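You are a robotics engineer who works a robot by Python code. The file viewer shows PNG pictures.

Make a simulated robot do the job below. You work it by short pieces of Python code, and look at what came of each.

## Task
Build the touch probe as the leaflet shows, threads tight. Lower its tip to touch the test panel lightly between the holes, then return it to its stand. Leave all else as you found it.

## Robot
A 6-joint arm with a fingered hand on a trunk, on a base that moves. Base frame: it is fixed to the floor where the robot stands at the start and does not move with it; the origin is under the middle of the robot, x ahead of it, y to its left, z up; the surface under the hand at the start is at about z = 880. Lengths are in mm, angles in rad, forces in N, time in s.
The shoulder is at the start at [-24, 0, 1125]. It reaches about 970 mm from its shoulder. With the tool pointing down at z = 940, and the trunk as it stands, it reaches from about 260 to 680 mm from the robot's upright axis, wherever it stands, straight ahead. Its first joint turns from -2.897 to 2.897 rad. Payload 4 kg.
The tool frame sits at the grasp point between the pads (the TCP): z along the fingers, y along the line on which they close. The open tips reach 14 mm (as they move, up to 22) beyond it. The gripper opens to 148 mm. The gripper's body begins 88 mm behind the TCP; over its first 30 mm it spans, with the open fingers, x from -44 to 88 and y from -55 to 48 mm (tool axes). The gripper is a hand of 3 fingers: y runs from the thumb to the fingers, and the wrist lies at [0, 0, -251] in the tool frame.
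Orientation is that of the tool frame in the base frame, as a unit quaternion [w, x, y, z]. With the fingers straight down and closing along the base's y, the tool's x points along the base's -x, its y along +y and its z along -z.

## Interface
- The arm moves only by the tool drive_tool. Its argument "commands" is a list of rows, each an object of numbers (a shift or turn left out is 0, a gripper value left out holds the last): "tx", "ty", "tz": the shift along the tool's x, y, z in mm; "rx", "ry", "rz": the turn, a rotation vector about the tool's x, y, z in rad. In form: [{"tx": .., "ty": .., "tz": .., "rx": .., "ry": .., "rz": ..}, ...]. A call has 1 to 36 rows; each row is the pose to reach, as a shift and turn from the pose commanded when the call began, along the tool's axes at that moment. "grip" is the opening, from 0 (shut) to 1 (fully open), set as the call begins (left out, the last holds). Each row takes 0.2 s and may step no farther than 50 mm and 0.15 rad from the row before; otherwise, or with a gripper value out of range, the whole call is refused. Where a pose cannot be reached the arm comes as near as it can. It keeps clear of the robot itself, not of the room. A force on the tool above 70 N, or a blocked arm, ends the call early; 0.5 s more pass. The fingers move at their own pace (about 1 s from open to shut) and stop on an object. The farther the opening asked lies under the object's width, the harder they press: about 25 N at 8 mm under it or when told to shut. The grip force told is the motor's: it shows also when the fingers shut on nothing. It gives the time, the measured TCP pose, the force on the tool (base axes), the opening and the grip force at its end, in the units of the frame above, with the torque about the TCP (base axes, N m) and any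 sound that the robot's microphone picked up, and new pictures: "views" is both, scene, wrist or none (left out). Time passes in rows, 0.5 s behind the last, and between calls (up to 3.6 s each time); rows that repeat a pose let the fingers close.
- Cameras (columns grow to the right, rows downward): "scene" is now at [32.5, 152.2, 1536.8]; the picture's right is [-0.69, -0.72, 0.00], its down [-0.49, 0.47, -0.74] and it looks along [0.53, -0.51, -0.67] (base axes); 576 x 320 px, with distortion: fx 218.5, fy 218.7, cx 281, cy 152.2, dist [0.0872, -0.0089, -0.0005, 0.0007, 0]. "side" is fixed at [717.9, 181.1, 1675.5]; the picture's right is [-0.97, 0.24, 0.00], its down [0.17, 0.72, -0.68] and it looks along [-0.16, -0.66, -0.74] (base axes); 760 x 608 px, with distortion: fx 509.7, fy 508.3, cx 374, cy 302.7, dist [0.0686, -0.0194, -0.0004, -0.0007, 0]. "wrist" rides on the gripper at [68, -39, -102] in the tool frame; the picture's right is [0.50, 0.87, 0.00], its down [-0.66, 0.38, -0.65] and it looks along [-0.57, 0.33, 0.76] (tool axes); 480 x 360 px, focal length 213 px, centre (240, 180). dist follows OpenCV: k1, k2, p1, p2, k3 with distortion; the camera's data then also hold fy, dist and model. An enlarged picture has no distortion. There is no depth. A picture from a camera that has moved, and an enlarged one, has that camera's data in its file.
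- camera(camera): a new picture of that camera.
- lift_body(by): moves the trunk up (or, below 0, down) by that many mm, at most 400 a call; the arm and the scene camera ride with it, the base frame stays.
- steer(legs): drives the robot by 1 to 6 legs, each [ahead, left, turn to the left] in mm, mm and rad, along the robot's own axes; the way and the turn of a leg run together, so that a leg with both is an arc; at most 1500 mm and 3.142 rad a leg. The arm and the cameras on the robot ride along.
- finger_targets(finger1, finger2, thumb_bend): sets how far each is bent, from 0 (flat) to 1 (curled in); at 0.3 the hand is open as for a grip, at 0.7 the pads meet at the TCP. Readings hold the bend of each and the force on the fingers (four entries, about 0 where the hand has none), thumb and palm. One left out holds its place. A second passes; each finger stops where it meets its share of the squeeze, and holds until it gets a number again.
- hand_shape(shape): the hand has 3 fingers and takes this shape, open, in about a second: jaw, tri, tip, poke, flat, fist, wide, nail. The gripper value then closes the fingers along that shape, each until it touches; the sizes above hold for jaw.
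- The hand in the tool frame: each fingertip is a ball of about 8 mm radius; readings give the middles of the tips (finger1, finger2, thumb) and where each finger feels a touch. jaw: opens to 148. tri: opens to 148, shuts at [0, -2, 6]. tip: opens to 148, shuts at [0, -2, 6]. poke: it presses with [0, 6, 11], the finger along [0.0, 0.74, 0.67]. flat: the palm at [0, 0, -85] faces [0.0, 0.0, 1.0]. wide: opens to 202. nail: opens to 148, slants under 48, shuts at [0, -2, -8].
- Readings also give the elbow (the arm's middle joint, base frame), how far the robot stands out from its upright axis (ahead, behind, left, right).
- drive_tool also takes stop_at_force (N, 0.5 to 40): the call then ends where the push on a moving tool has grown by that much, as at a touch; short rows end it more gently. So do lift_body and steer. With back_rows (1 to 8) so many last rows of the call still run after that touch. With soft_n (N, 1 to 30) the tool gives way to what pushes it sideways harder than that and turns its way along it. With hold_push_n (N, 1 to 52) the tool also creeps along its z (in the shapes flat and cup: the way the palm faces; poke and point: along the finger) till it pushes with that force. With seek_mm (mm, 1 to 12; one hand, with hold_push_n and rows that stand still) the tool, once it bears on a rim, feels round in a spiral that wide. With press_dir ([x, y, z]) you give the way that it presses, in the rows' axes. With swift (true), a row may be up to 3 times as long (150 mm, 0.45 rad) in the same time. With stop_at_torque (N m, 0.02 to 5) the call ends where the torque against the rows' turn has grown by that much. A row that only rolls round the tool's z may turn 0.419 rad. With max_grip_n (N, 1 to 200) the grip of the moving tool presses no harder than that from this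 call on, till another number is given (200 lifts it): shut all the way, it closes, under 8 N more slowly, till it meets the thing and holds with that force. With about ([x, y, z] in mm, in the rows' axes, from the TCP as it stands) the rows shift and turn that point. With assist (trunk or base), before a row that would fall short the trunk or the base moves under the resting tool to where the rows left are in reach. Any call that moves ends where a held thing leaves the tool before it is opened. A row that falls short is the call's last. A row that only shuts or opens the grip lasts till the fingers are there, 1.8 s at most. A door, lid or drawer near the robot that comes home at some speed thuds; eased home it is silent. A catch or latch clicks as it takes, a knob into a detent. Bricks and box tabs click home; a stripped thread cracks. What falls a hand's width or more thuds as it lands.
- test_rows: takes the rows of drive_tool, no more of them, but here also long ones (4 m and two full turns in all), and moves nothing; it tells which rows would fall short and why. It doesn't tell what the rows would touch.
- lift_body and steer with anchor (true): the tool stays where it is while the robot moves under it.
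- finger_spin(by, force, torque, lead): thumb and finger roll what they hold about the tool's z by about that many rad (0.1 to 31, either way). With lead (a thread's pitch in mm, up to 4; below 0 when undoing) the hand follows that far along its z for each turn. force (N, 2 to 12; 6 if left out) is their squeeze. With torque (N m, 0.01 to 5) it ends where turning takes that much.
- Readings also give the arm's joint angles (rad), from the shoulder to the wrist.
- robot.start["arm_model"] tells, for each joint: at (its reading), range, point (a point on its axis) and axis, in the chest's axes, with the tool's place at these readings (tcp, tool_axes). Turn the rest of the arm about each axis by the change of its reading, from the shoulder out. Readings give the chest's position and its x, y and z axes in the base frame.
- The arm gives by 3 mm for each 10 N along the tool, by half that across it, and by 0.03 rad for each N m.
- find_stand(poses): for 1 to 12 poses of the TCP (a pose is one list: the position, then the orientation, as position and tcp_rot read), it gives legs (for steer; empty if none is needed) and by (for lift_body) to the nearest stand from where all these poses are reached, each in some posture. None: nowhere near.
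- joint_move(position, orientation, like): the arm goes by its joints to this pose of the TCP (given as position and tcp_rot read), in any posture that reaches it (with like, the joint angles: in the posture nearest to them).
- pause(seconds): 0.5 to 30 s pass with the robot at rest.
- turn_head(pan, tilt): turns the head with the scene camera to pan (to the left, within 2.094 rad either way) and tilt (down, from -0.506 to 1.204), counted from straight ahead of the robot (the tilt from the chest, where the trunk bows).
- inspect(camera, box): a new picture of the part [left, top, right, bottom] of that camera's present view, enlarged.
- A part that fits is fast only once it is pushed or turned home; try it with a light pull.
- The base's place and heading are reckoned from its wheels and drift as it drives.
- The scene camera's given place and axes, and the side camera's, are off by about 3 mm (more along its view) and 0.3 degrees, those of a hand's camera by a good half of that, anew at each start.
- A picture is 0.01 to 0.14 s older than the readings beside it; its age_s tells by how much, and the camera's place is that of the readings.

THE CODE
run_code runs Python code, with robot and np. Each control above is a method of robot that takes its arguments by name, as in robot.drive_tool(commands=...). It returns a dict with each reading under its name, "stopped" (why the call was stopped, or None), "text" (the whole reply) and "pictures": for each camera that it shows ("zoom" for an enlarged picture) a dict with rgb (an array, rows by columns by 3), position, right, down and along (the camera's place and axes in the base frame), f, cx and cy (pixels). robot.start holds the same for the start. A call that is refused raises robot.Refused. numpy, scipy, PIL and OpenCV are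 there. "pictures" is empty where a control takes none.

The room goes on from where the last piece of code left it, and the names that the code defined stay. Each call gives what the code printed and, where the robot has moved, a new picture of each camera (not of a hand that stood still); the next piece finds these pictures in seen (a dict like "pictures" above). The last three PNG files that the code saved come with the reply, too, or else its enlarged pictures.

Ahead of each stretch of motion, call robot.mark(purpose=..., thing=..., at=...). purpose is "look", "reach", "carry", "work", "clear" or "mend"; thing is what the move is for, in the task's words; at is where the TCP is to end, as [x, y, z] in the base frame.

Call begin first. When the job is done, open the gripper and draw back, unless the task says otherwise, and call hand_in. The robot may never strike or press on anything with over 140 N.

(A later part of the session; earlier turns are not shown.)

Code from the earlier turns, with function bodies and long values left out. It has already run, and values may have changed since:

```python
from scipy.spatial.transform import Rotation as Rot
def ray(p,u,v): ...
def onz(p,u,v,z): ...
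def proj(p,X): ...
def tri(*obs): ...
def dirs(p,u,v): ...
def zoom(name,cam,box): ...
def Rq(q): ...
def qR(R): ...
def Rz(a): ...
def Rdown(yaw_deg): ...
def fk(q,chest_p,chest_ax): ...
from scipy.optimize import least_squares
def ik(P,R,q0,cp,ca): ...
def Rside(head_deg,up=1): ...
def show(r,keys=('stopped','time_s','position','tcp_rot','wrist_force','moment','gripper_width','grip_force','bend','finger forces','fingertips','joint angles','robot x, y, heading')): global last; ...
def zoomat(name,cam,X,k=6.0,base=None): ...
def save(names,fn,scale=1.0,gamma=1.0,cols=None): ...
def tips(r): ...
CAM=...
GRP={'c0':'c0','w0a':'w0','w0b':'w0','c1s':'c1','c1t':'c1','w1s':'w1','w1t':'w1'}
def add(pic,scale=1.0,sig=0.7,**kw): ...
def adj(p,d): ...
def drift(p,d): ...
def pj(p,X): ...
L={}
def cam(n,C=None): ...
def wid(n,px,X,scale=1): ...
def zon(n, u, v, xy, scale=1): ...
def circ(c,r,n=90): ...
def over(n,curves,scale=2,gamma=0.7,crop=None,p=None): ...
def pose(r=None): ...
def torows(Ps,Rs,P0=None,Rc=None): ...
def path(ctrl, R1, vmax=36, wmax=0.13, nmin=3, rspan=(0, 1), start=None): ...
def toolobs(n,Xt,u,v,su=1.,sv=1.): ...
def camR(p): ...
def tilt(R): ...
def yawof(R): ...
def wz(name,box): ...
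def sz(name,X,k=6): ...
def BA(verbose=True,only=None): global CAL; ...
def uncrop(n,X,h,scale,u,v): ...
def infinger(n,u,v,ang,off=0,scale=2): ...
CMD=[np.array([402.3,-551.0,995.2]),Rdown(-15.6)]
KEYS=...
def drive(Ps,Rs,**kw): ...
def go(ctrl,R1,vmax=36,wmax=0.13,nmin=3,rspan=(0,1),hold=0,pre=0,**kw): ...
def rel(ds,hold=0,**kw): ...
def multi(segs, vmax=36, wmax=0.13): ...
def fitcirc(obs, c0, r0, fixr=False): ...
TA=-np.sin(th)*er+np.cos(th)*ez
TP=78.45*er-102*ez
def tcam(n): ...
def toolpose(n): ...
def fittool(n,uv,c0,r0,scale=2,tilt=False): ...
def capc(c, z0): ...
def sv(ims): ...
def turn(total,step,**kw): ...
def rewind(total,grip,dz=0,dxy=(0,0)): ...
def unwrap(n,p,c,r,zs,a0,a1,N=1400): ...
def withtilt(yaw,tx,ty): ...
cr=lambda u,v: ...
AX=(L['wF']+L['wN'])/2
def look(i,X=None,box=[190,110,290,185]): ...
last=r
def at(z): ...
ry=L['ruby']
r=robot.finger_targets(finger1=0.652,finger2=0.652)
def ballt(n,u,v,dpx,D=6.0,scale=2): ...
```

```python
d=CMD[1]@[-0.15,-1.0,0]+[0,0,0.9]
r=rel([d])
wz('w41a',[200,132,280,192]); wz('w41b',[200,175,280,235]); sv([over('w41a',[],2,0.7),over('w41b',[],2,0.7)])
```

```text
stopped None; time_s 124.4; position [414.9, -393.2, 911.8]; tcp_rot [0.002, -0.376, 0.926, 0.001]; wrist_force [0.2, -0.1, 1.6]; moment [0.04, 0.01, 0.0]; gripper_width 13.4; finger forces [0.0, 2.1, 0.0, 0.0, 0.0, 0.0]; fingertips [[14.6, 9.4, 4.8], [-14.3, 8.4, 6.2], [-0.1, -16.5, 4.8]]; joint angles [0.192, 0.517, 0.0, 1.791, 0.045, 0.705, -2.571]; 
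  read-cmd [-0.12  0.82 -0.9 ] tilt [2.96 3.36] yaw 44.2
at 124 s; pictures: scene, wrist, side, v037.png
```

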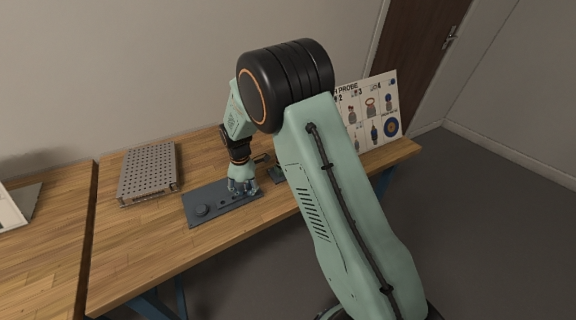

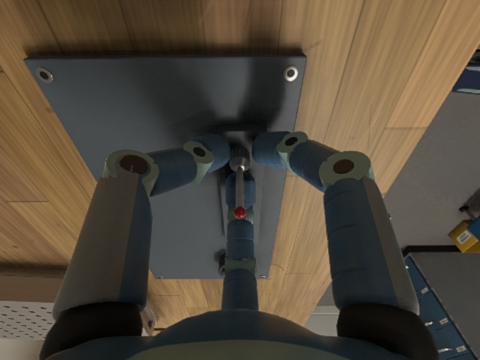

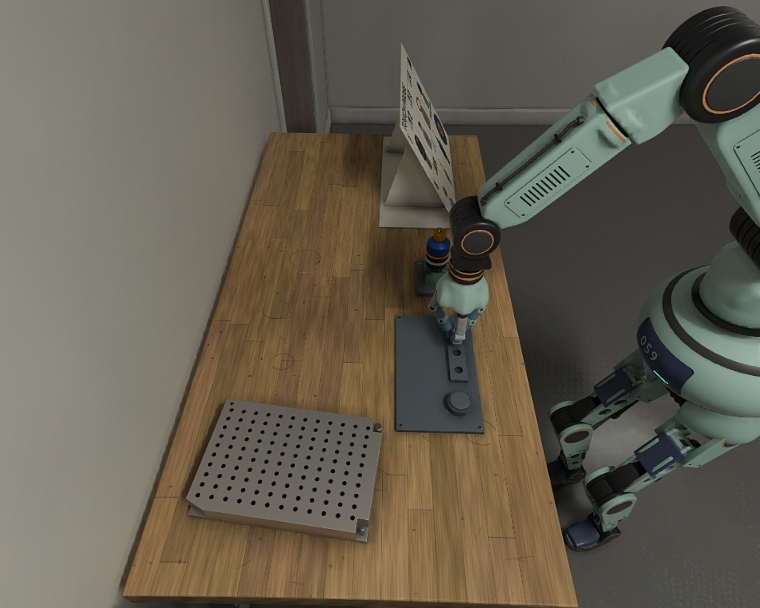

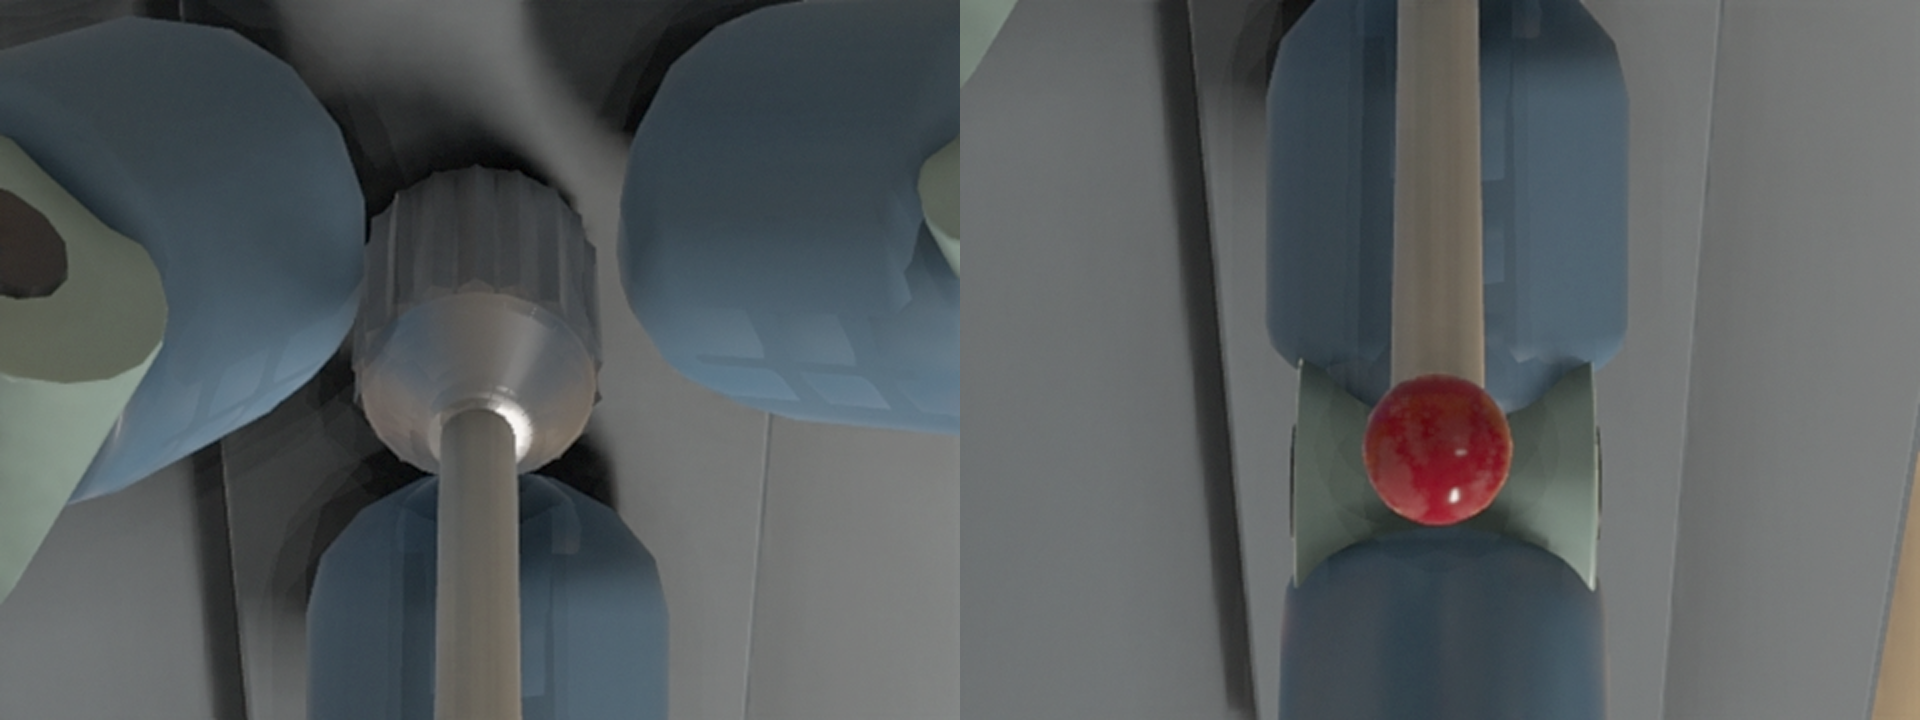

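```python
r=robot.finger_targets(finger1=0.684,finger2=0.684,thumb_bend=0.684); show(r,KEYS+('bend','touch','grip_force'))
wz('w42a',[200,132,280,192]); wz('w42b',[200,175,280,235]); sv([over('w42a',[],2,0.7),over('w42b',[],2,0.7)])
```

```text
stopped None; time_s 125.7; position [414.6, -393.7, 911.6]; tcp_rot [0.001, -0.376, 0.926, 0.001]; wrist_force [-0.8, -1.3, 2.2]; mean force [-0.2, -0.27, 3.24]; moment [0.0, 0.03, 0.02]; gripper_width 5.6; finger forces [4.4, 3.9, 0.1, 0.0, 2.8, 0.0]; fingertips [[10.0, 6.7, 5.9], [-11.1, 6.2, 5.7], [-0.1, -12.3, 4.2]]; joint angles [0.192, 0.517, 0.0, 1.791, 0.044, 0.707, -2.567]; bend [0.68, 0.67, 0.66]; touch [[5.5, 3.0, 7.3], [-6.4, 4.2, 9.4], [-1.0, -5.3, 4.9]]; grip_force 5.6;
at 126 s; pictures: scene, wrist, side, v038.png
```

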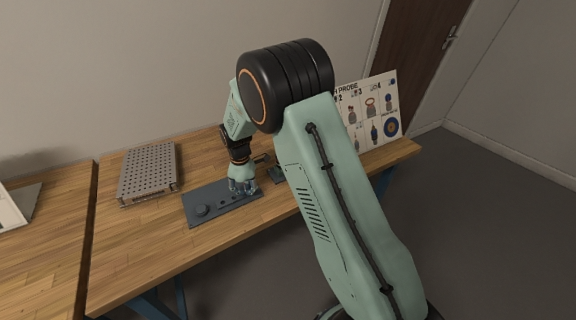

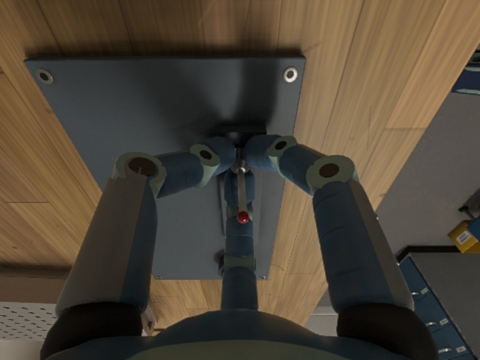

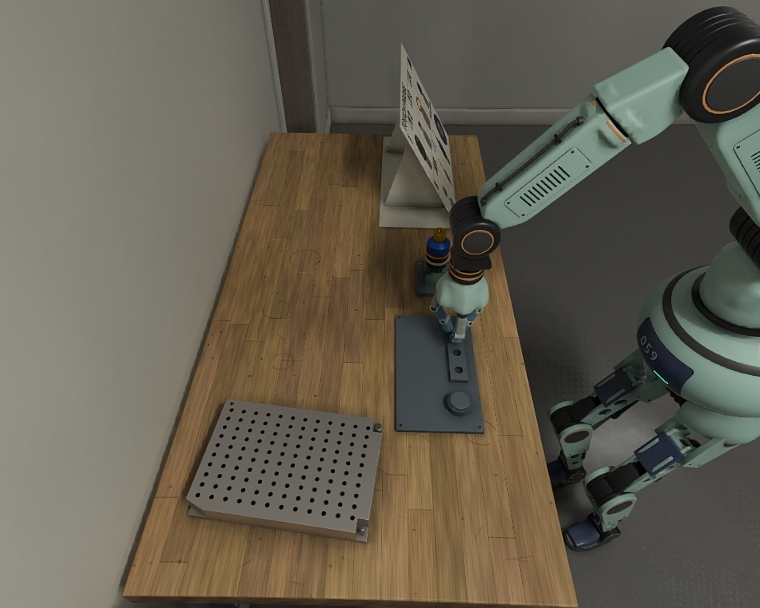

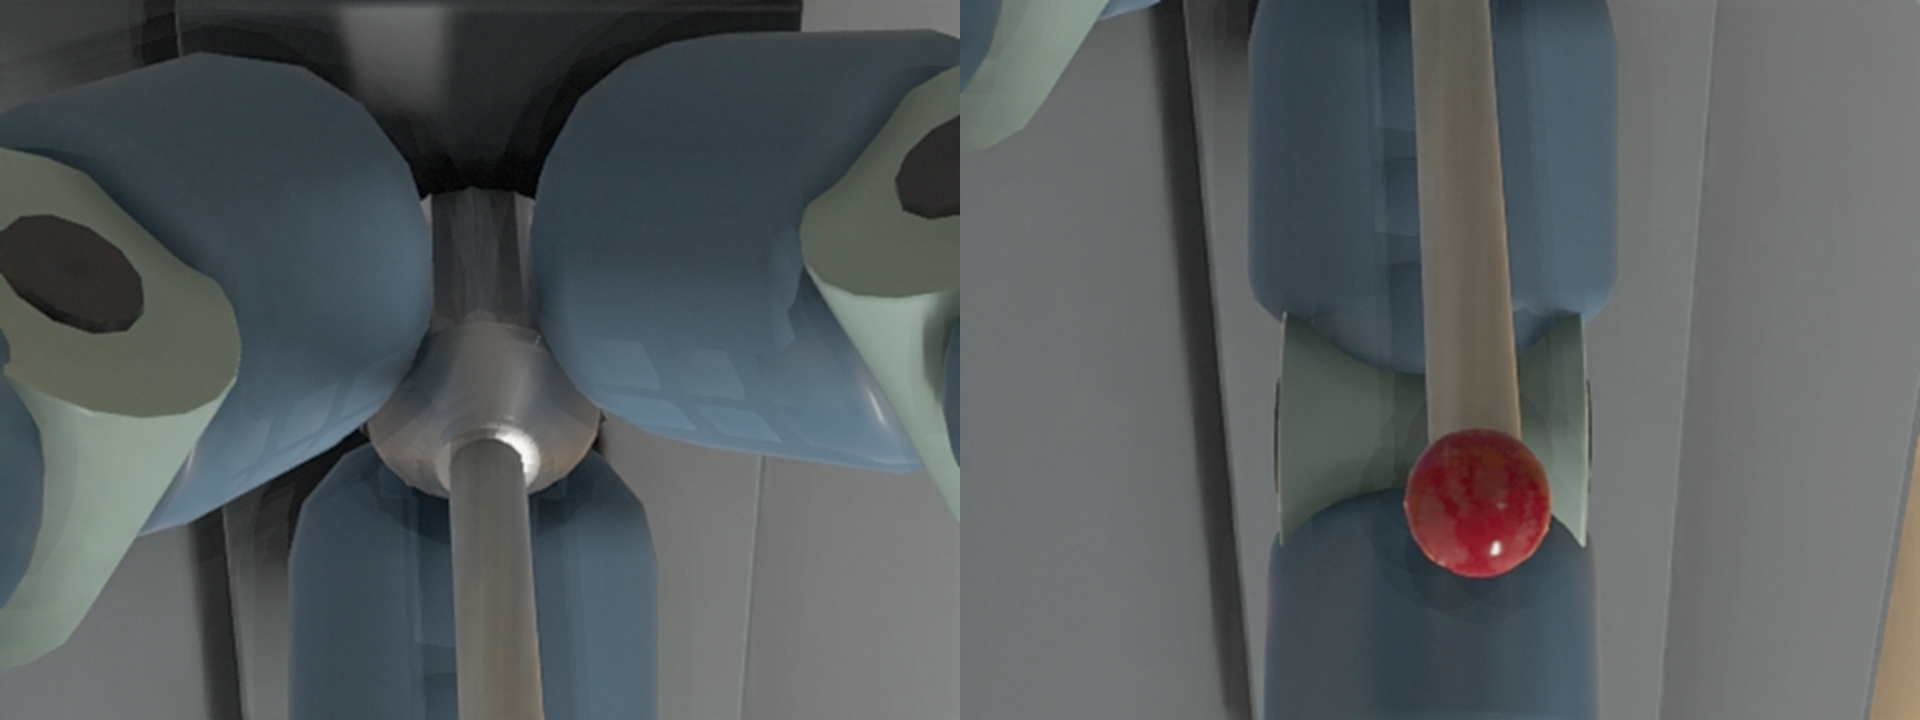

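```python
robot.mark(purpose='carry',thing='stylus',at=[400.5,-560,1037])
r=rel([[0,0,3],[0,0,9],[0,0,17],[0,0,25]]); print(r['bend'],r.get('touch'))
wz('w43a',[200,132,280,192]); wz('w43b',[200,175,280,235]); sv([over('w43a',[],2,0.7),over('w43b',[],2,0.7)])
X=np.r_[ry[:2],940]; sz('s43',X); sc=robot.camera(camera='scene')['pictures']['scene']; zoomat('c43','scene',X,6,sc); CAM['c43']='scene'; GRP['c43']='c43'
sv([over('s43',[],3,0.6,(X,360)),over('c43',[],5,0.6,(X,360))])
```

```text
stopped None; time_s 126.9; position [414.2, -393.2, 936.3]; tcp_rot [0.001, -0.376, 0.926, 0.001]; wrist_force [0.2, -0.7, -0.1]; moment [-0.02, 0.02, -0.03]; gripper_width 6.3; finger forces [2.4, 3.2, 0.0, 0.1, 1.8, 0.0]; fingertips [[9.7, 5.3, 6.2], [-10.4, 3.8, 6.7], [-0.4, -13.7, 5.8]]; joint angles [0.194, 0.471, 0.0, 1.784, 0.042, 0.756, -2.566]; 
  read-cmd [-0.82  0.82 -1.4 ] tilt [1.1  2.61] yaw 44.2
[0.68, 0.68, 0.67] [[5.6, 1.4, 6.0], [-5.3, 1.1, 6.4], [-1.7, -7.1, 5.5]]
at 127 s; pictures: scene, wrist, side, v039.png, v040.png
```

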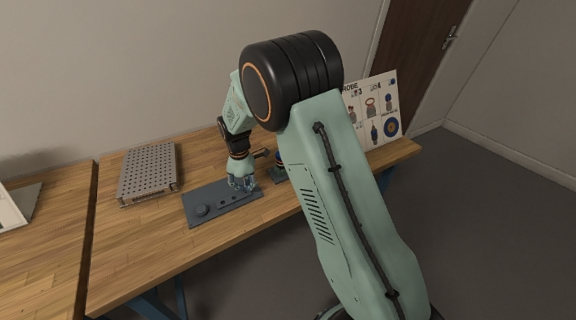

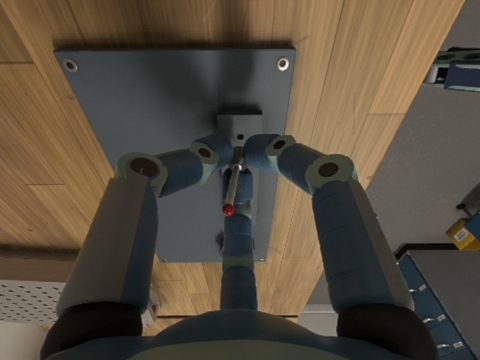

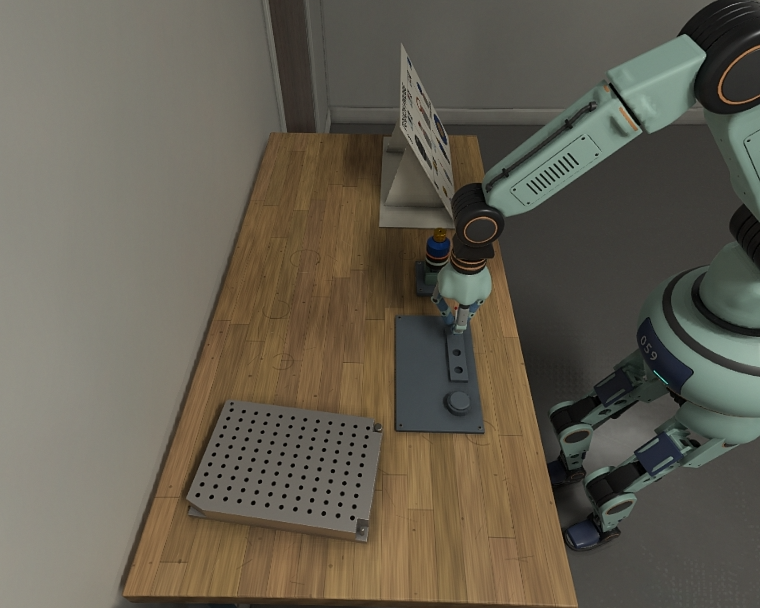

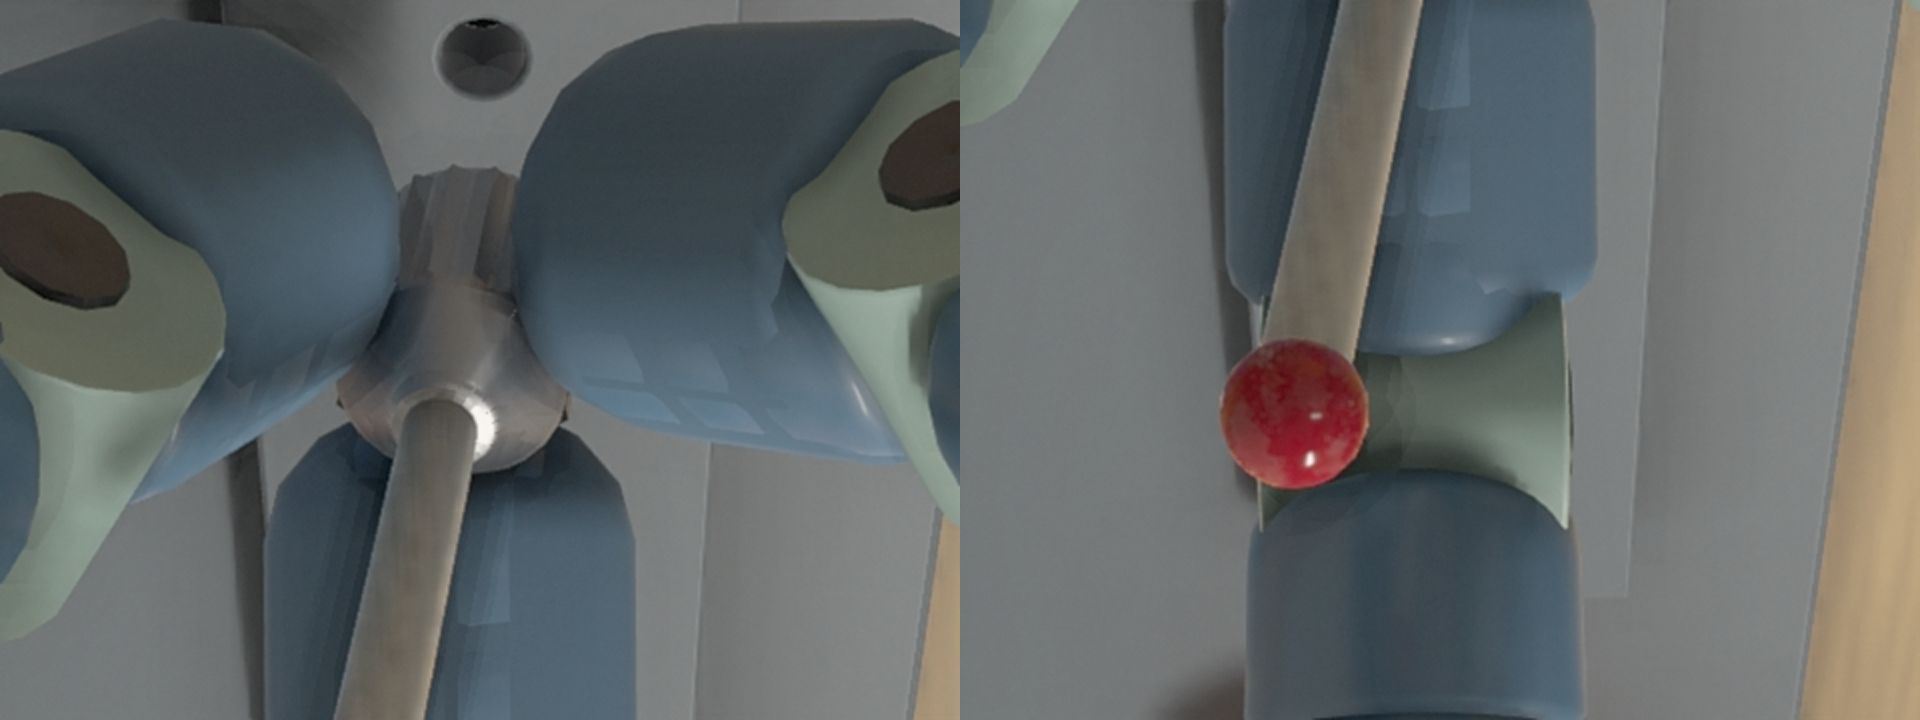

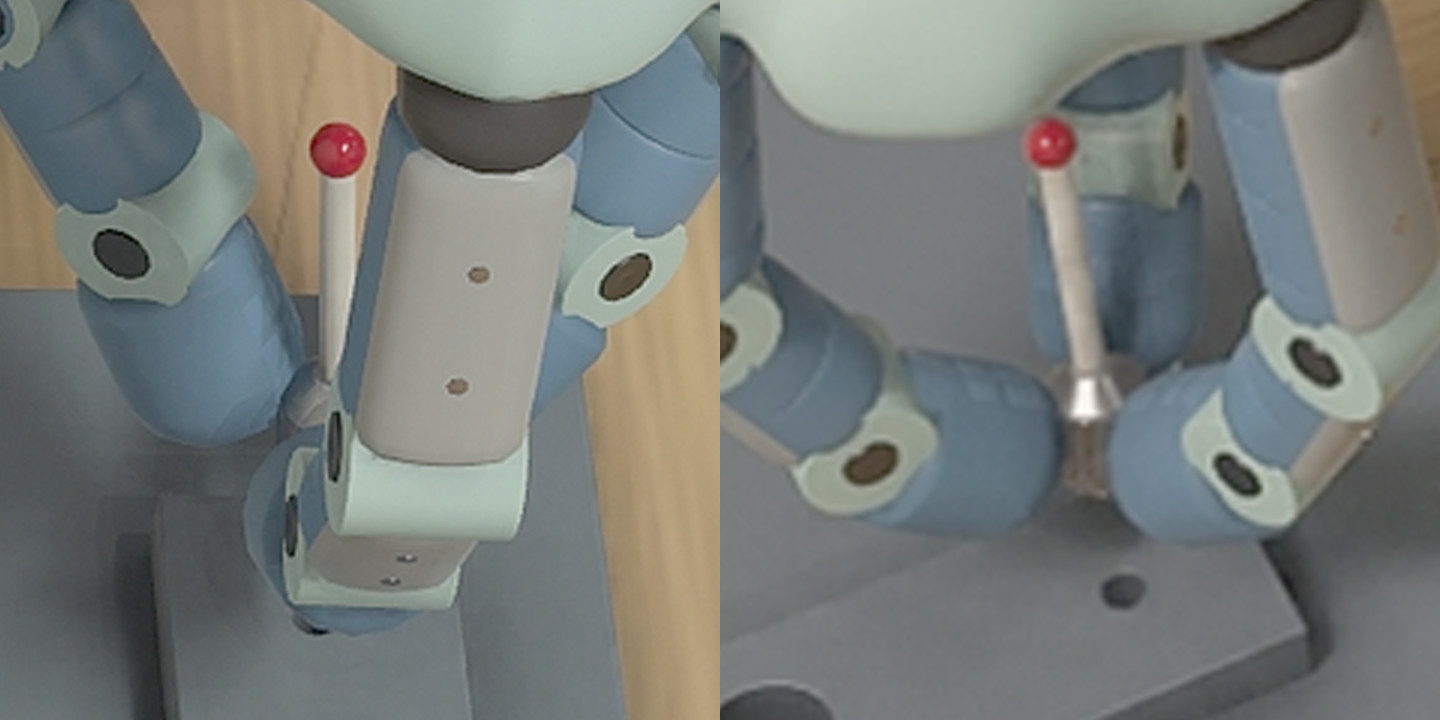

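```python
wz('w43c',[40,40,320,250]); wz('w43d',[140,220,300,340])
sv([over('w43c',[L['scr3'],L['scr4']],2,0.7),over('w43d',[L['scr1'],L['scr2']],2,0.7)])
print(fittool('w43a',[(455,286),(342,375),(568,400),(370,440),(530,458),(400,297),(510,305)],[0,0,2],5.9))
```

```text
(array([-0.17, -1.31,  3.28]), np.float64(0.24))
at 127 s; pictures: v041.png
```

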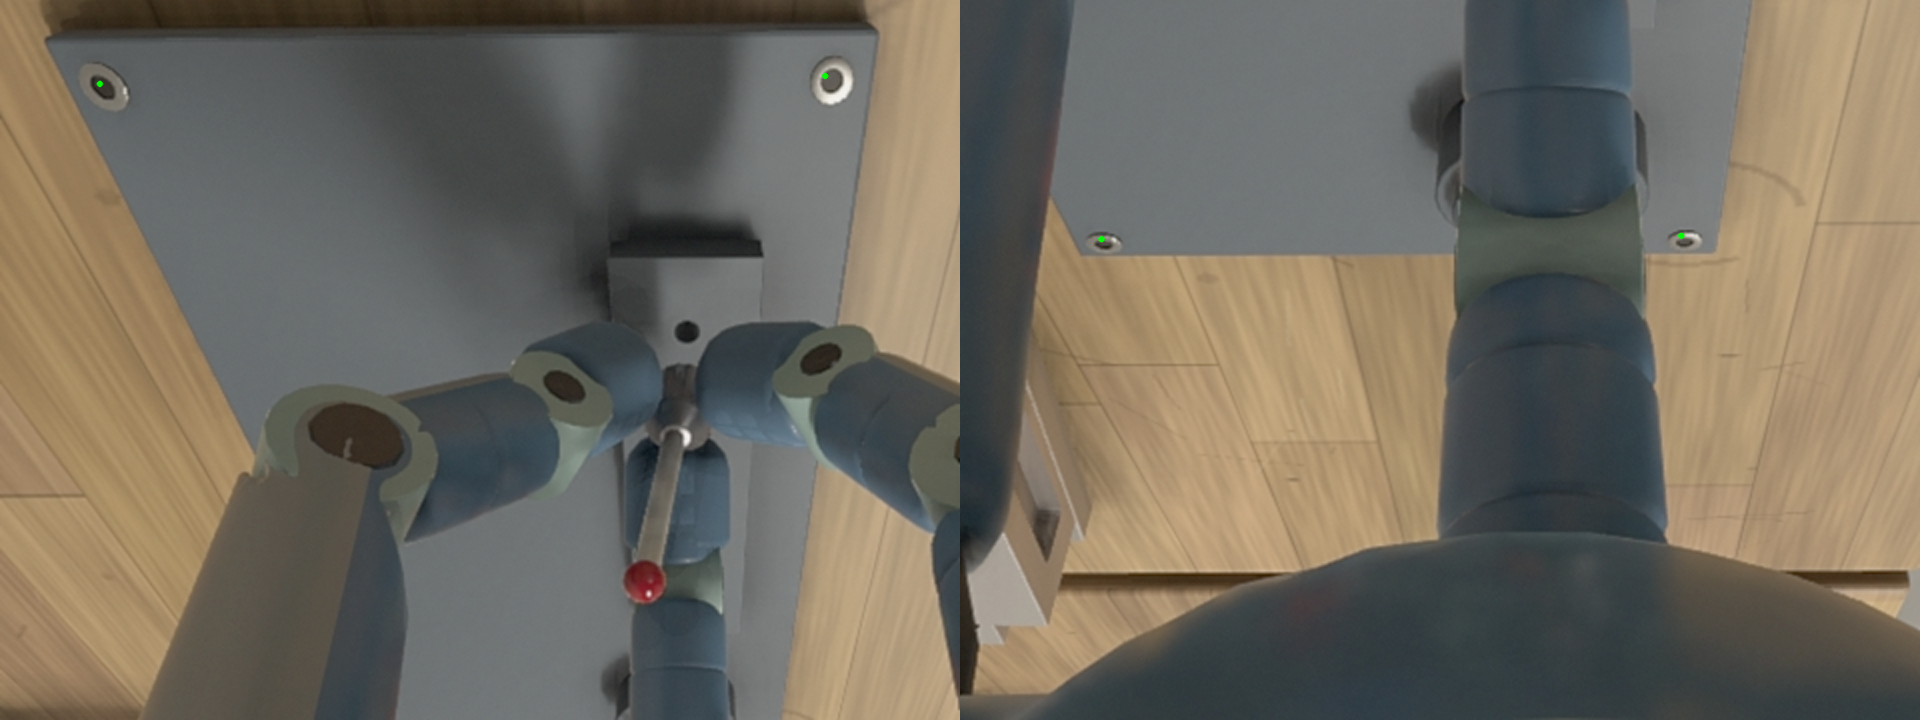

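```python
add('w43c',2,scr3=(103,87),scr4=(831,80)); add('w43d',2,scr2=(144,242),scr1=(724,240))
add('w43b',2,sig=1.2,r43=(334,413)); add('s43',1,r43=uncrop('s43',X,360,3,338,149))
BA(False); P,R=toolpose('w43a'); rb=R.T@(L['r43']-P); print(P,1000*R[:2,2],L['r43'],rb)
def hubfrom(n,uv,rb,c0=(0,0,3)):
    # hub's top circle, normal along the stem, 38.45 from the ball's middle
    p=tcam(n); uv=np.array(uv)/2; t=np.linspace(0,2*np.pi,1440)
    def f(x):
        a=(x-rb)/np.linalg.norm(x-rb); e1=np.cross(a,[0,1,0]); e1/=np.linalg.norm(e1); e2=np.cross(a,e1)
        q=pj(p,x+5.9*(np.cos(t)[:,None]*e1+np.sin(t)[:,None]*e2)); s=p['f']/((x-TP)@TA); out=[]
        for b in uv:
            D=np.linalg.norm(q-b,axis=1); i=min(max(D.argmin(),1),len(q)-2); tt=q[i+1]-q[i-1]; tt/=np.linalg.norm(tt); e=b-q[i]; out.append((tt[0]*e[1]-tt[1]*e[0])/s)
        return np.r_[out,(np.linalg.norm(x-rb)-38.45)*0.7]
    s=least_squares(f,np.array(c0,float)); return s.x,np.abs(s.fun).max()
hb,e=hubfrom('w43a',[(455,286),(342,375),(568,400),(370,440),(530,458),(400,297),(510,305)],rb); print(hb,e)
ax=(hb-rb)/np.linalg.norm(hb-rb); print(ax,np.degrees(np.arccos(ax[2])))
```

```text
rms 0.4 []
[ 413.18 -394.22  936.92] [0.29 3.94] [ 418.48 -397.06  970.95] [ -1.91  -5.64 -34.04]
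[-0.79 -1.06  4.13] 0.10182726211793434
[0.03 0.12 0.99] 7.04146920711246
at 127 s; pictures: none, as the robot has not moved
```

```python
def align(a,b):
    v=np.cross(a,b); s=np.linalg.norm(v); return Rot.from_rotvec(v/max(s,1e-12)*np.arctan2(s,a@b)).as_matrix()
HOLE=L['g35'].copy(); print(HOLE)
R1=Rot.from_rotvec([-3e-3,0,0]).as_matrix()@Rdown(41)@align(ax,np.array([0,0,1.])); foot=hb+12*ax
tgt=HOLE+[1.3,0.2,0.8]+[0,0,12]-R1@foot; P=CMD[0]; print(tgt,R1@ax)
robot.mark(purpose='carry',thing='stylus',at=(tgt-[0,0,10]).tolist())
r=go([P+[0,0,90],P+[0,-10,160],tgt+[0,25,45],tgt+[0,0,35],tgt+[0,0,18],tgt],R1,vmax=24)
def stylook(i):
    X=HOLE+[0,0,25]
    wz('w%da'%i,[200,125,280,185]); wz('w%db'%i,[200,175,280,235]); wz('w%dc'%i,[140,30,380,210]); sz('s%d'%i,X)
    sc=robot.camera(camera='scene')['pictures']['scene']; zoomat('c%d'%i,'scene',AX+[0,0,20],6,sc); CAM['c%d'%i]='scene'; GRP['c%d'%i]='c%d'%i
    sv([over('w%da'%i,[],2,0.7),over('w%db'%i,[],2,0.7)]); sv([over('w%dc'%i,[],2,0.6),over('s%d'%i,[],3,0.6,(X,360))]); sv([over('c%d'%i,[],3,0.6)])
stylook(44)
```

```text
[ 399.27 -560.32 1019.24]
[ 398.86 -559.5  1047.98] [-0. -0. -1.]
stopped None; time_s 130.5; position [399.2, -559.8, 1046.5]; tcp_rot [0.035, -0.352, 0.934, -0.052]; wrist_force [-0.4, 0.4, -0.7]; moment [-0.01, -0.01, 0.0]; gripper_width 6.3; finger forces [2.4, 3.0, 0.1, 0.0, 1.9, 0.0]; fingertips [[9.7, 5.3, 6.2], [-10.4, 3.8, 6.7], [-0.4, -13.7, 5.8]]; joint angles [0.511, 0.353, 0.0, 1.648, 0.065, 0.899, -2.834]; 
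  read-cmd [ 0.34 -0.3  -1.48] tilt [101.97 -72.48] yaw 41.4
at 131 s; pictures: scene, wrist, side, v042.png, v043.png, v044.png
```

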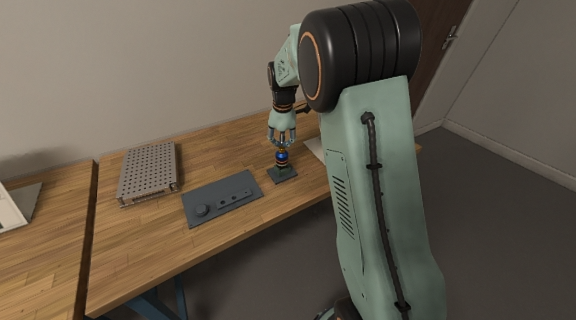

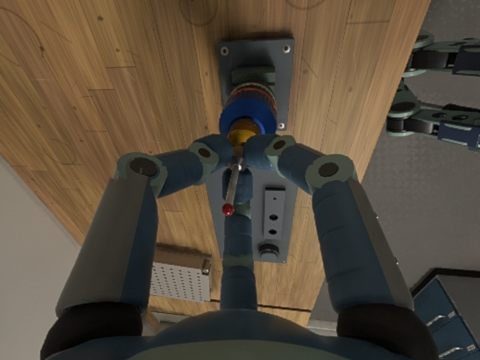

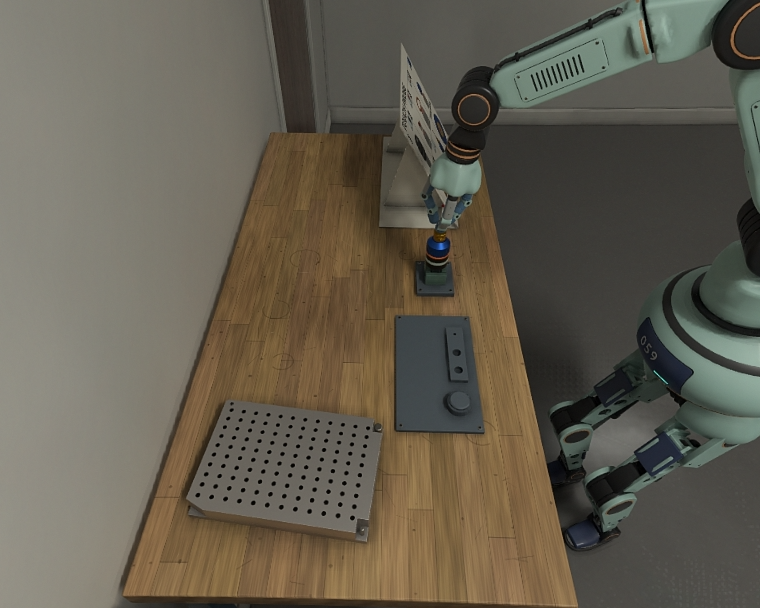

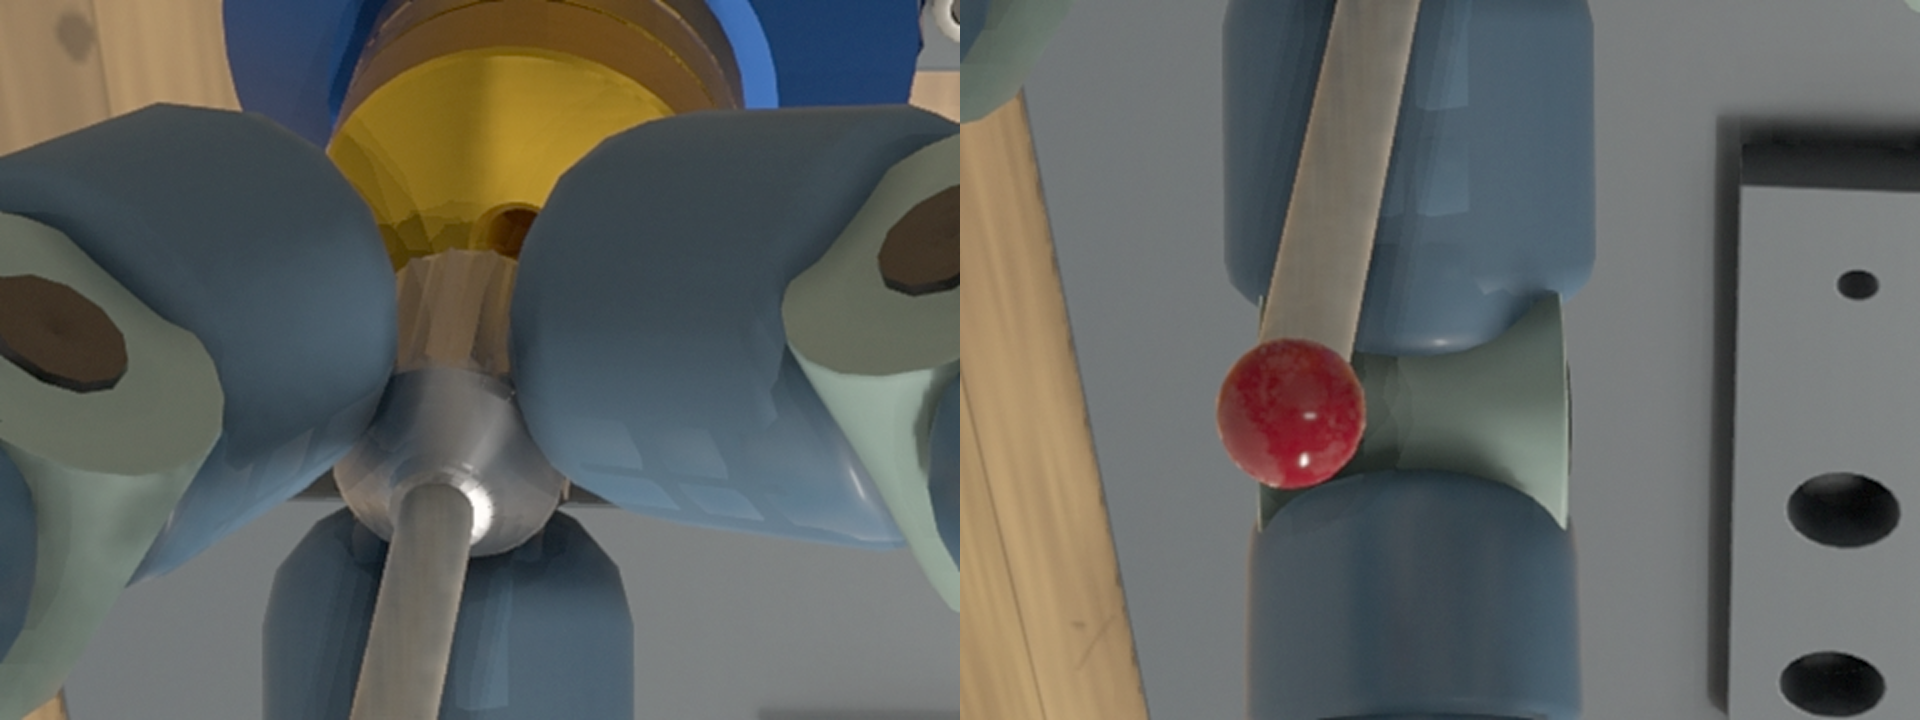

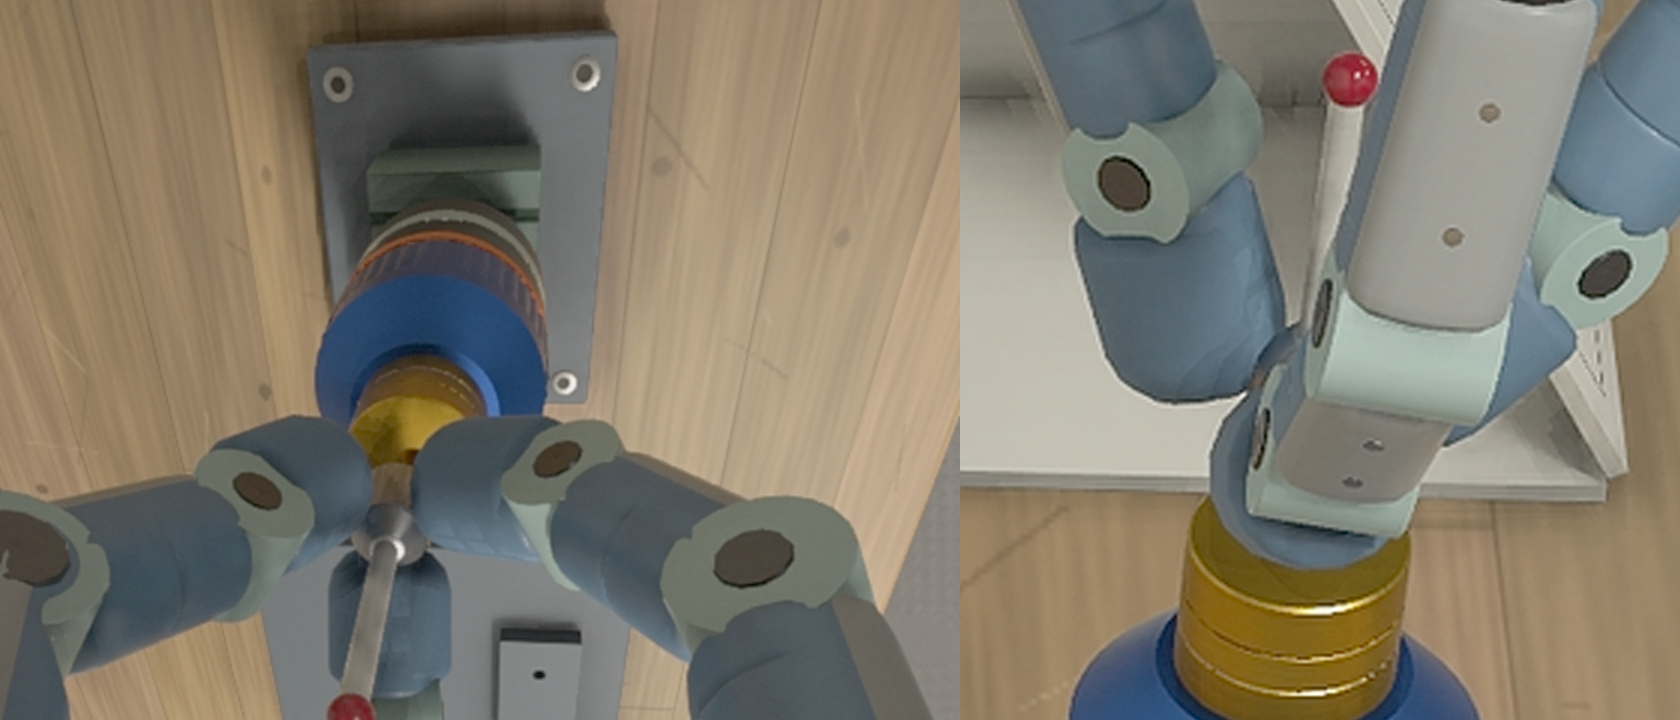

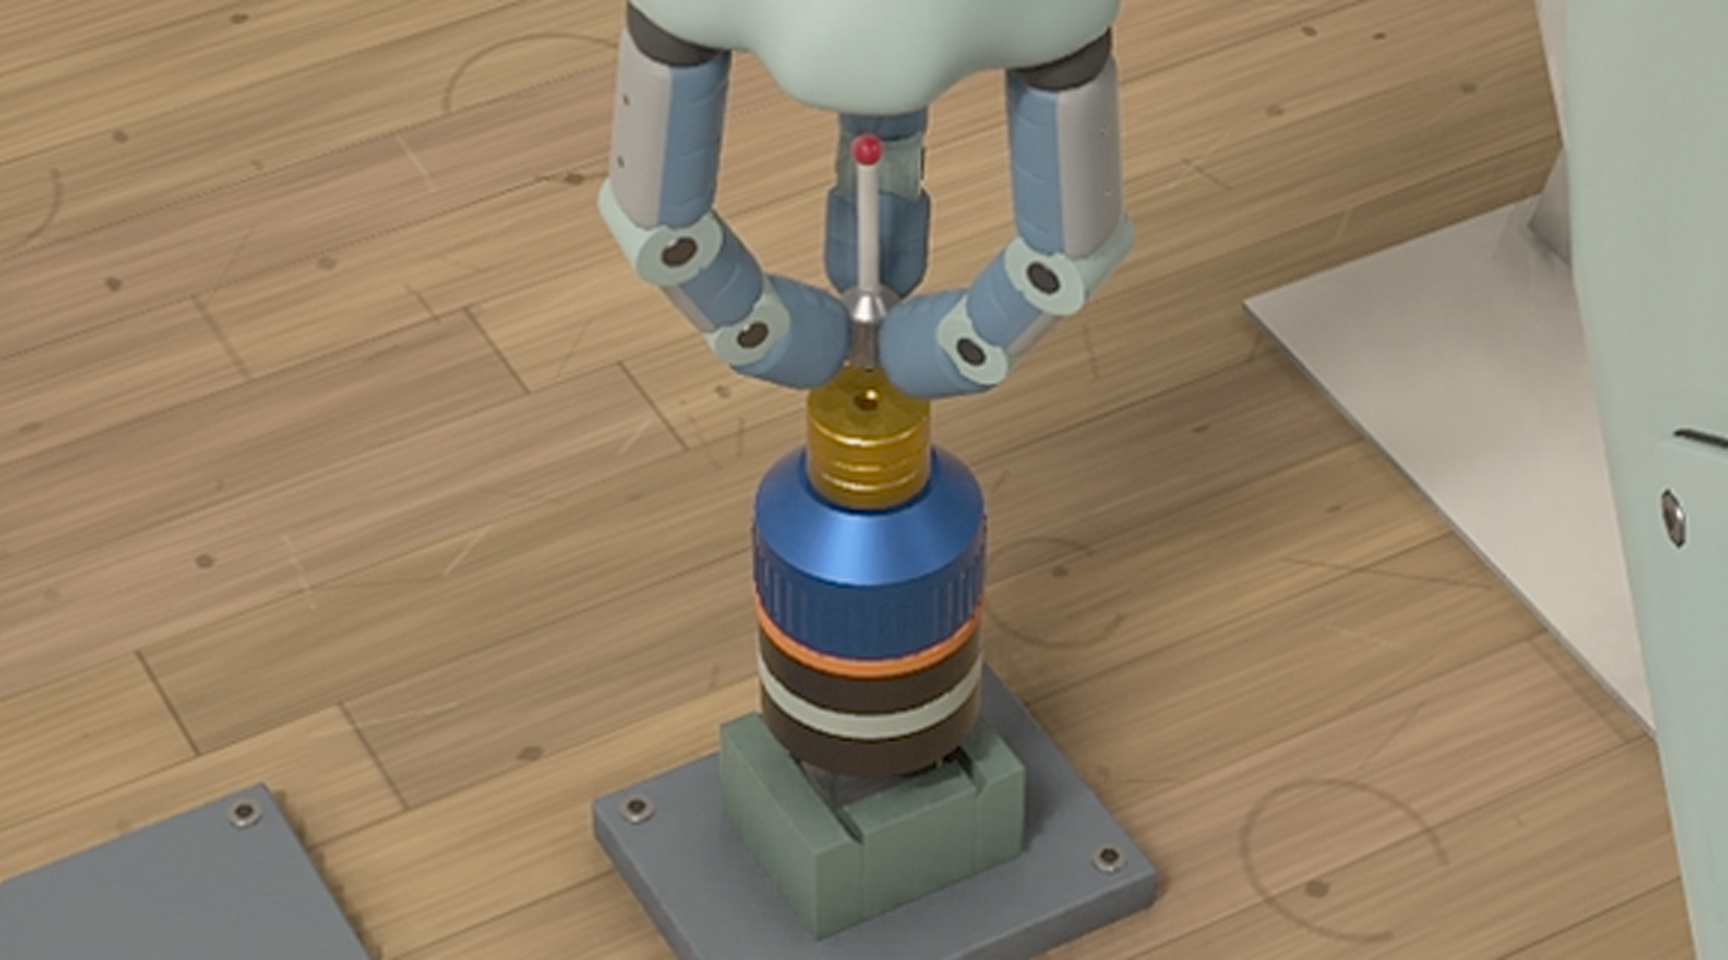

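```python
X=HOLE+[0,0,25]
rs=uncrop('s44',X,360,3,1350-960,79)
add('w44c',2,st3=(338,84),st4=(585,73),st2=(564,383))
add('w44b',2,sig=1.2,r44=(331,413),h2=(883,510),h1=(872,683)); add('s44',1,r44=rs)
add('c44',3,sig=0.5,scr3=(244,812),st1=(636,807),st4=(1108,857),r44=(867,149),g35=(867,401))
BA(False); P,R=toolpose('w44a'); rb=R.T@(L['r44']-P); HOLE=L['g35'].copy()
hb,e=hubfrom('w44a',[(453,370),(339,459),(565,484),(367,524),(527,542),(397,381),(507,389)],rb); ax=(hb-rb)/np.linalg.norm(hb-rb)
print('tool',P,'ruby',L['r44'],rb,'hub',P+R@hb,hb,e,'axis',R@ax,'tip',P+R@(hb+17*ax),'hole',HOLE)
line=np.array([P+R@(hb+t*ax) for t in range(-38,28,2)])
cs=[line,circ(HOLE,2.9,16),circ(HOLE,12.2,40)]
sv([over('w44a',cs,2,0.7),over('c44',cs,8,0.6,(HOLE+[0,0,25],400))])
```

```text
rms 0.39 []
tool [ 398.1  -560.32 1046.93] ruby [ 399.66 -561.04 1081.69] [ -1.75  -5.84 -34.26] hub [ 399.9  -561.06 1043.23] [-0.74 -1.27  3.91] 0.09274910359330532 axis [ 0.01 -0.   -1.  ] tip [ 400.   -561.07 1026.23] hole [ 399.31 -560.37 1019.26]
at 131 s; pictures: v045.png
```

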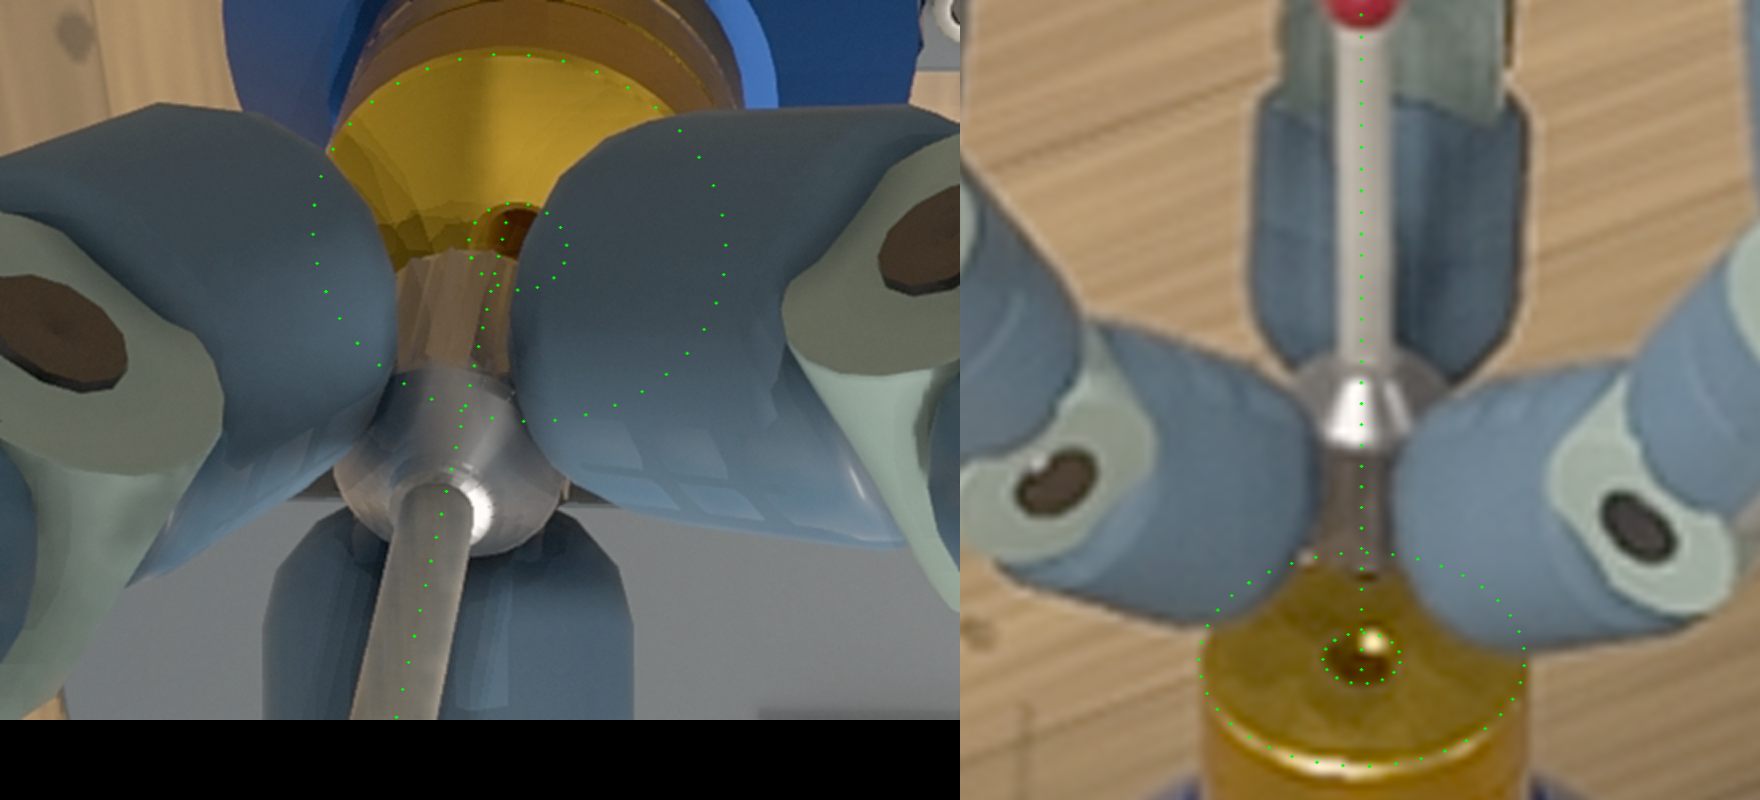

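```python
d=np.array([-0.7,0.65,0]); C_before=CMD[0].copy(); R_before=CMD[1].copy()
r=rel([d+[0,0,-z] for z in (2.5,5,6.5,7.5,8.5,9.5,10.5,11.3)],stop_at_force=2.0)
CMD[1]=R_before.copy()
stylook(45)
```

```text
stopped stopped in row 8: the force on the tool changed by as much as was asked; the commanded pose now lies on the row's line, as far along as the tool got; time_s 132.9; position [399.6, -559.4, 1037.0]; tcp_rot [0.035, -0.352, 0.934, -0.054]; wrist_force [0.3, -1.2, 0.5]; moment [-0.01, -0.02, 0.0]; gripper_width 6.3; finger forces [2.1, 1.8, 0.1, 0.0, 3.1, 0.0]; fingertips [[11.0, 7.5, 6.7], [-10.3, 7.9, 6.6], [-0.3, -10.8, 6.4]]; joint angles [0.508, 0.361, 0.0, 1.663, 0.065, 0.874, -2.833]; 
  >> stopped in row 8 the force on the tool changed by as much as was asked; the commanded pose now lies on the row's line, as far along as the tool got
  TEXT: ["stopped in row 8: the force on the tool changed by as much as was asked; the commanded pose now lies on the row's line, as far along as the tool got"]
  read-cmd [0. 0. 0.] tilt [103.35 -76.2 ] yaw 41.4
at 133 s; pictures: scene, wrist, side, v046.png, v047.png, v048.png
```

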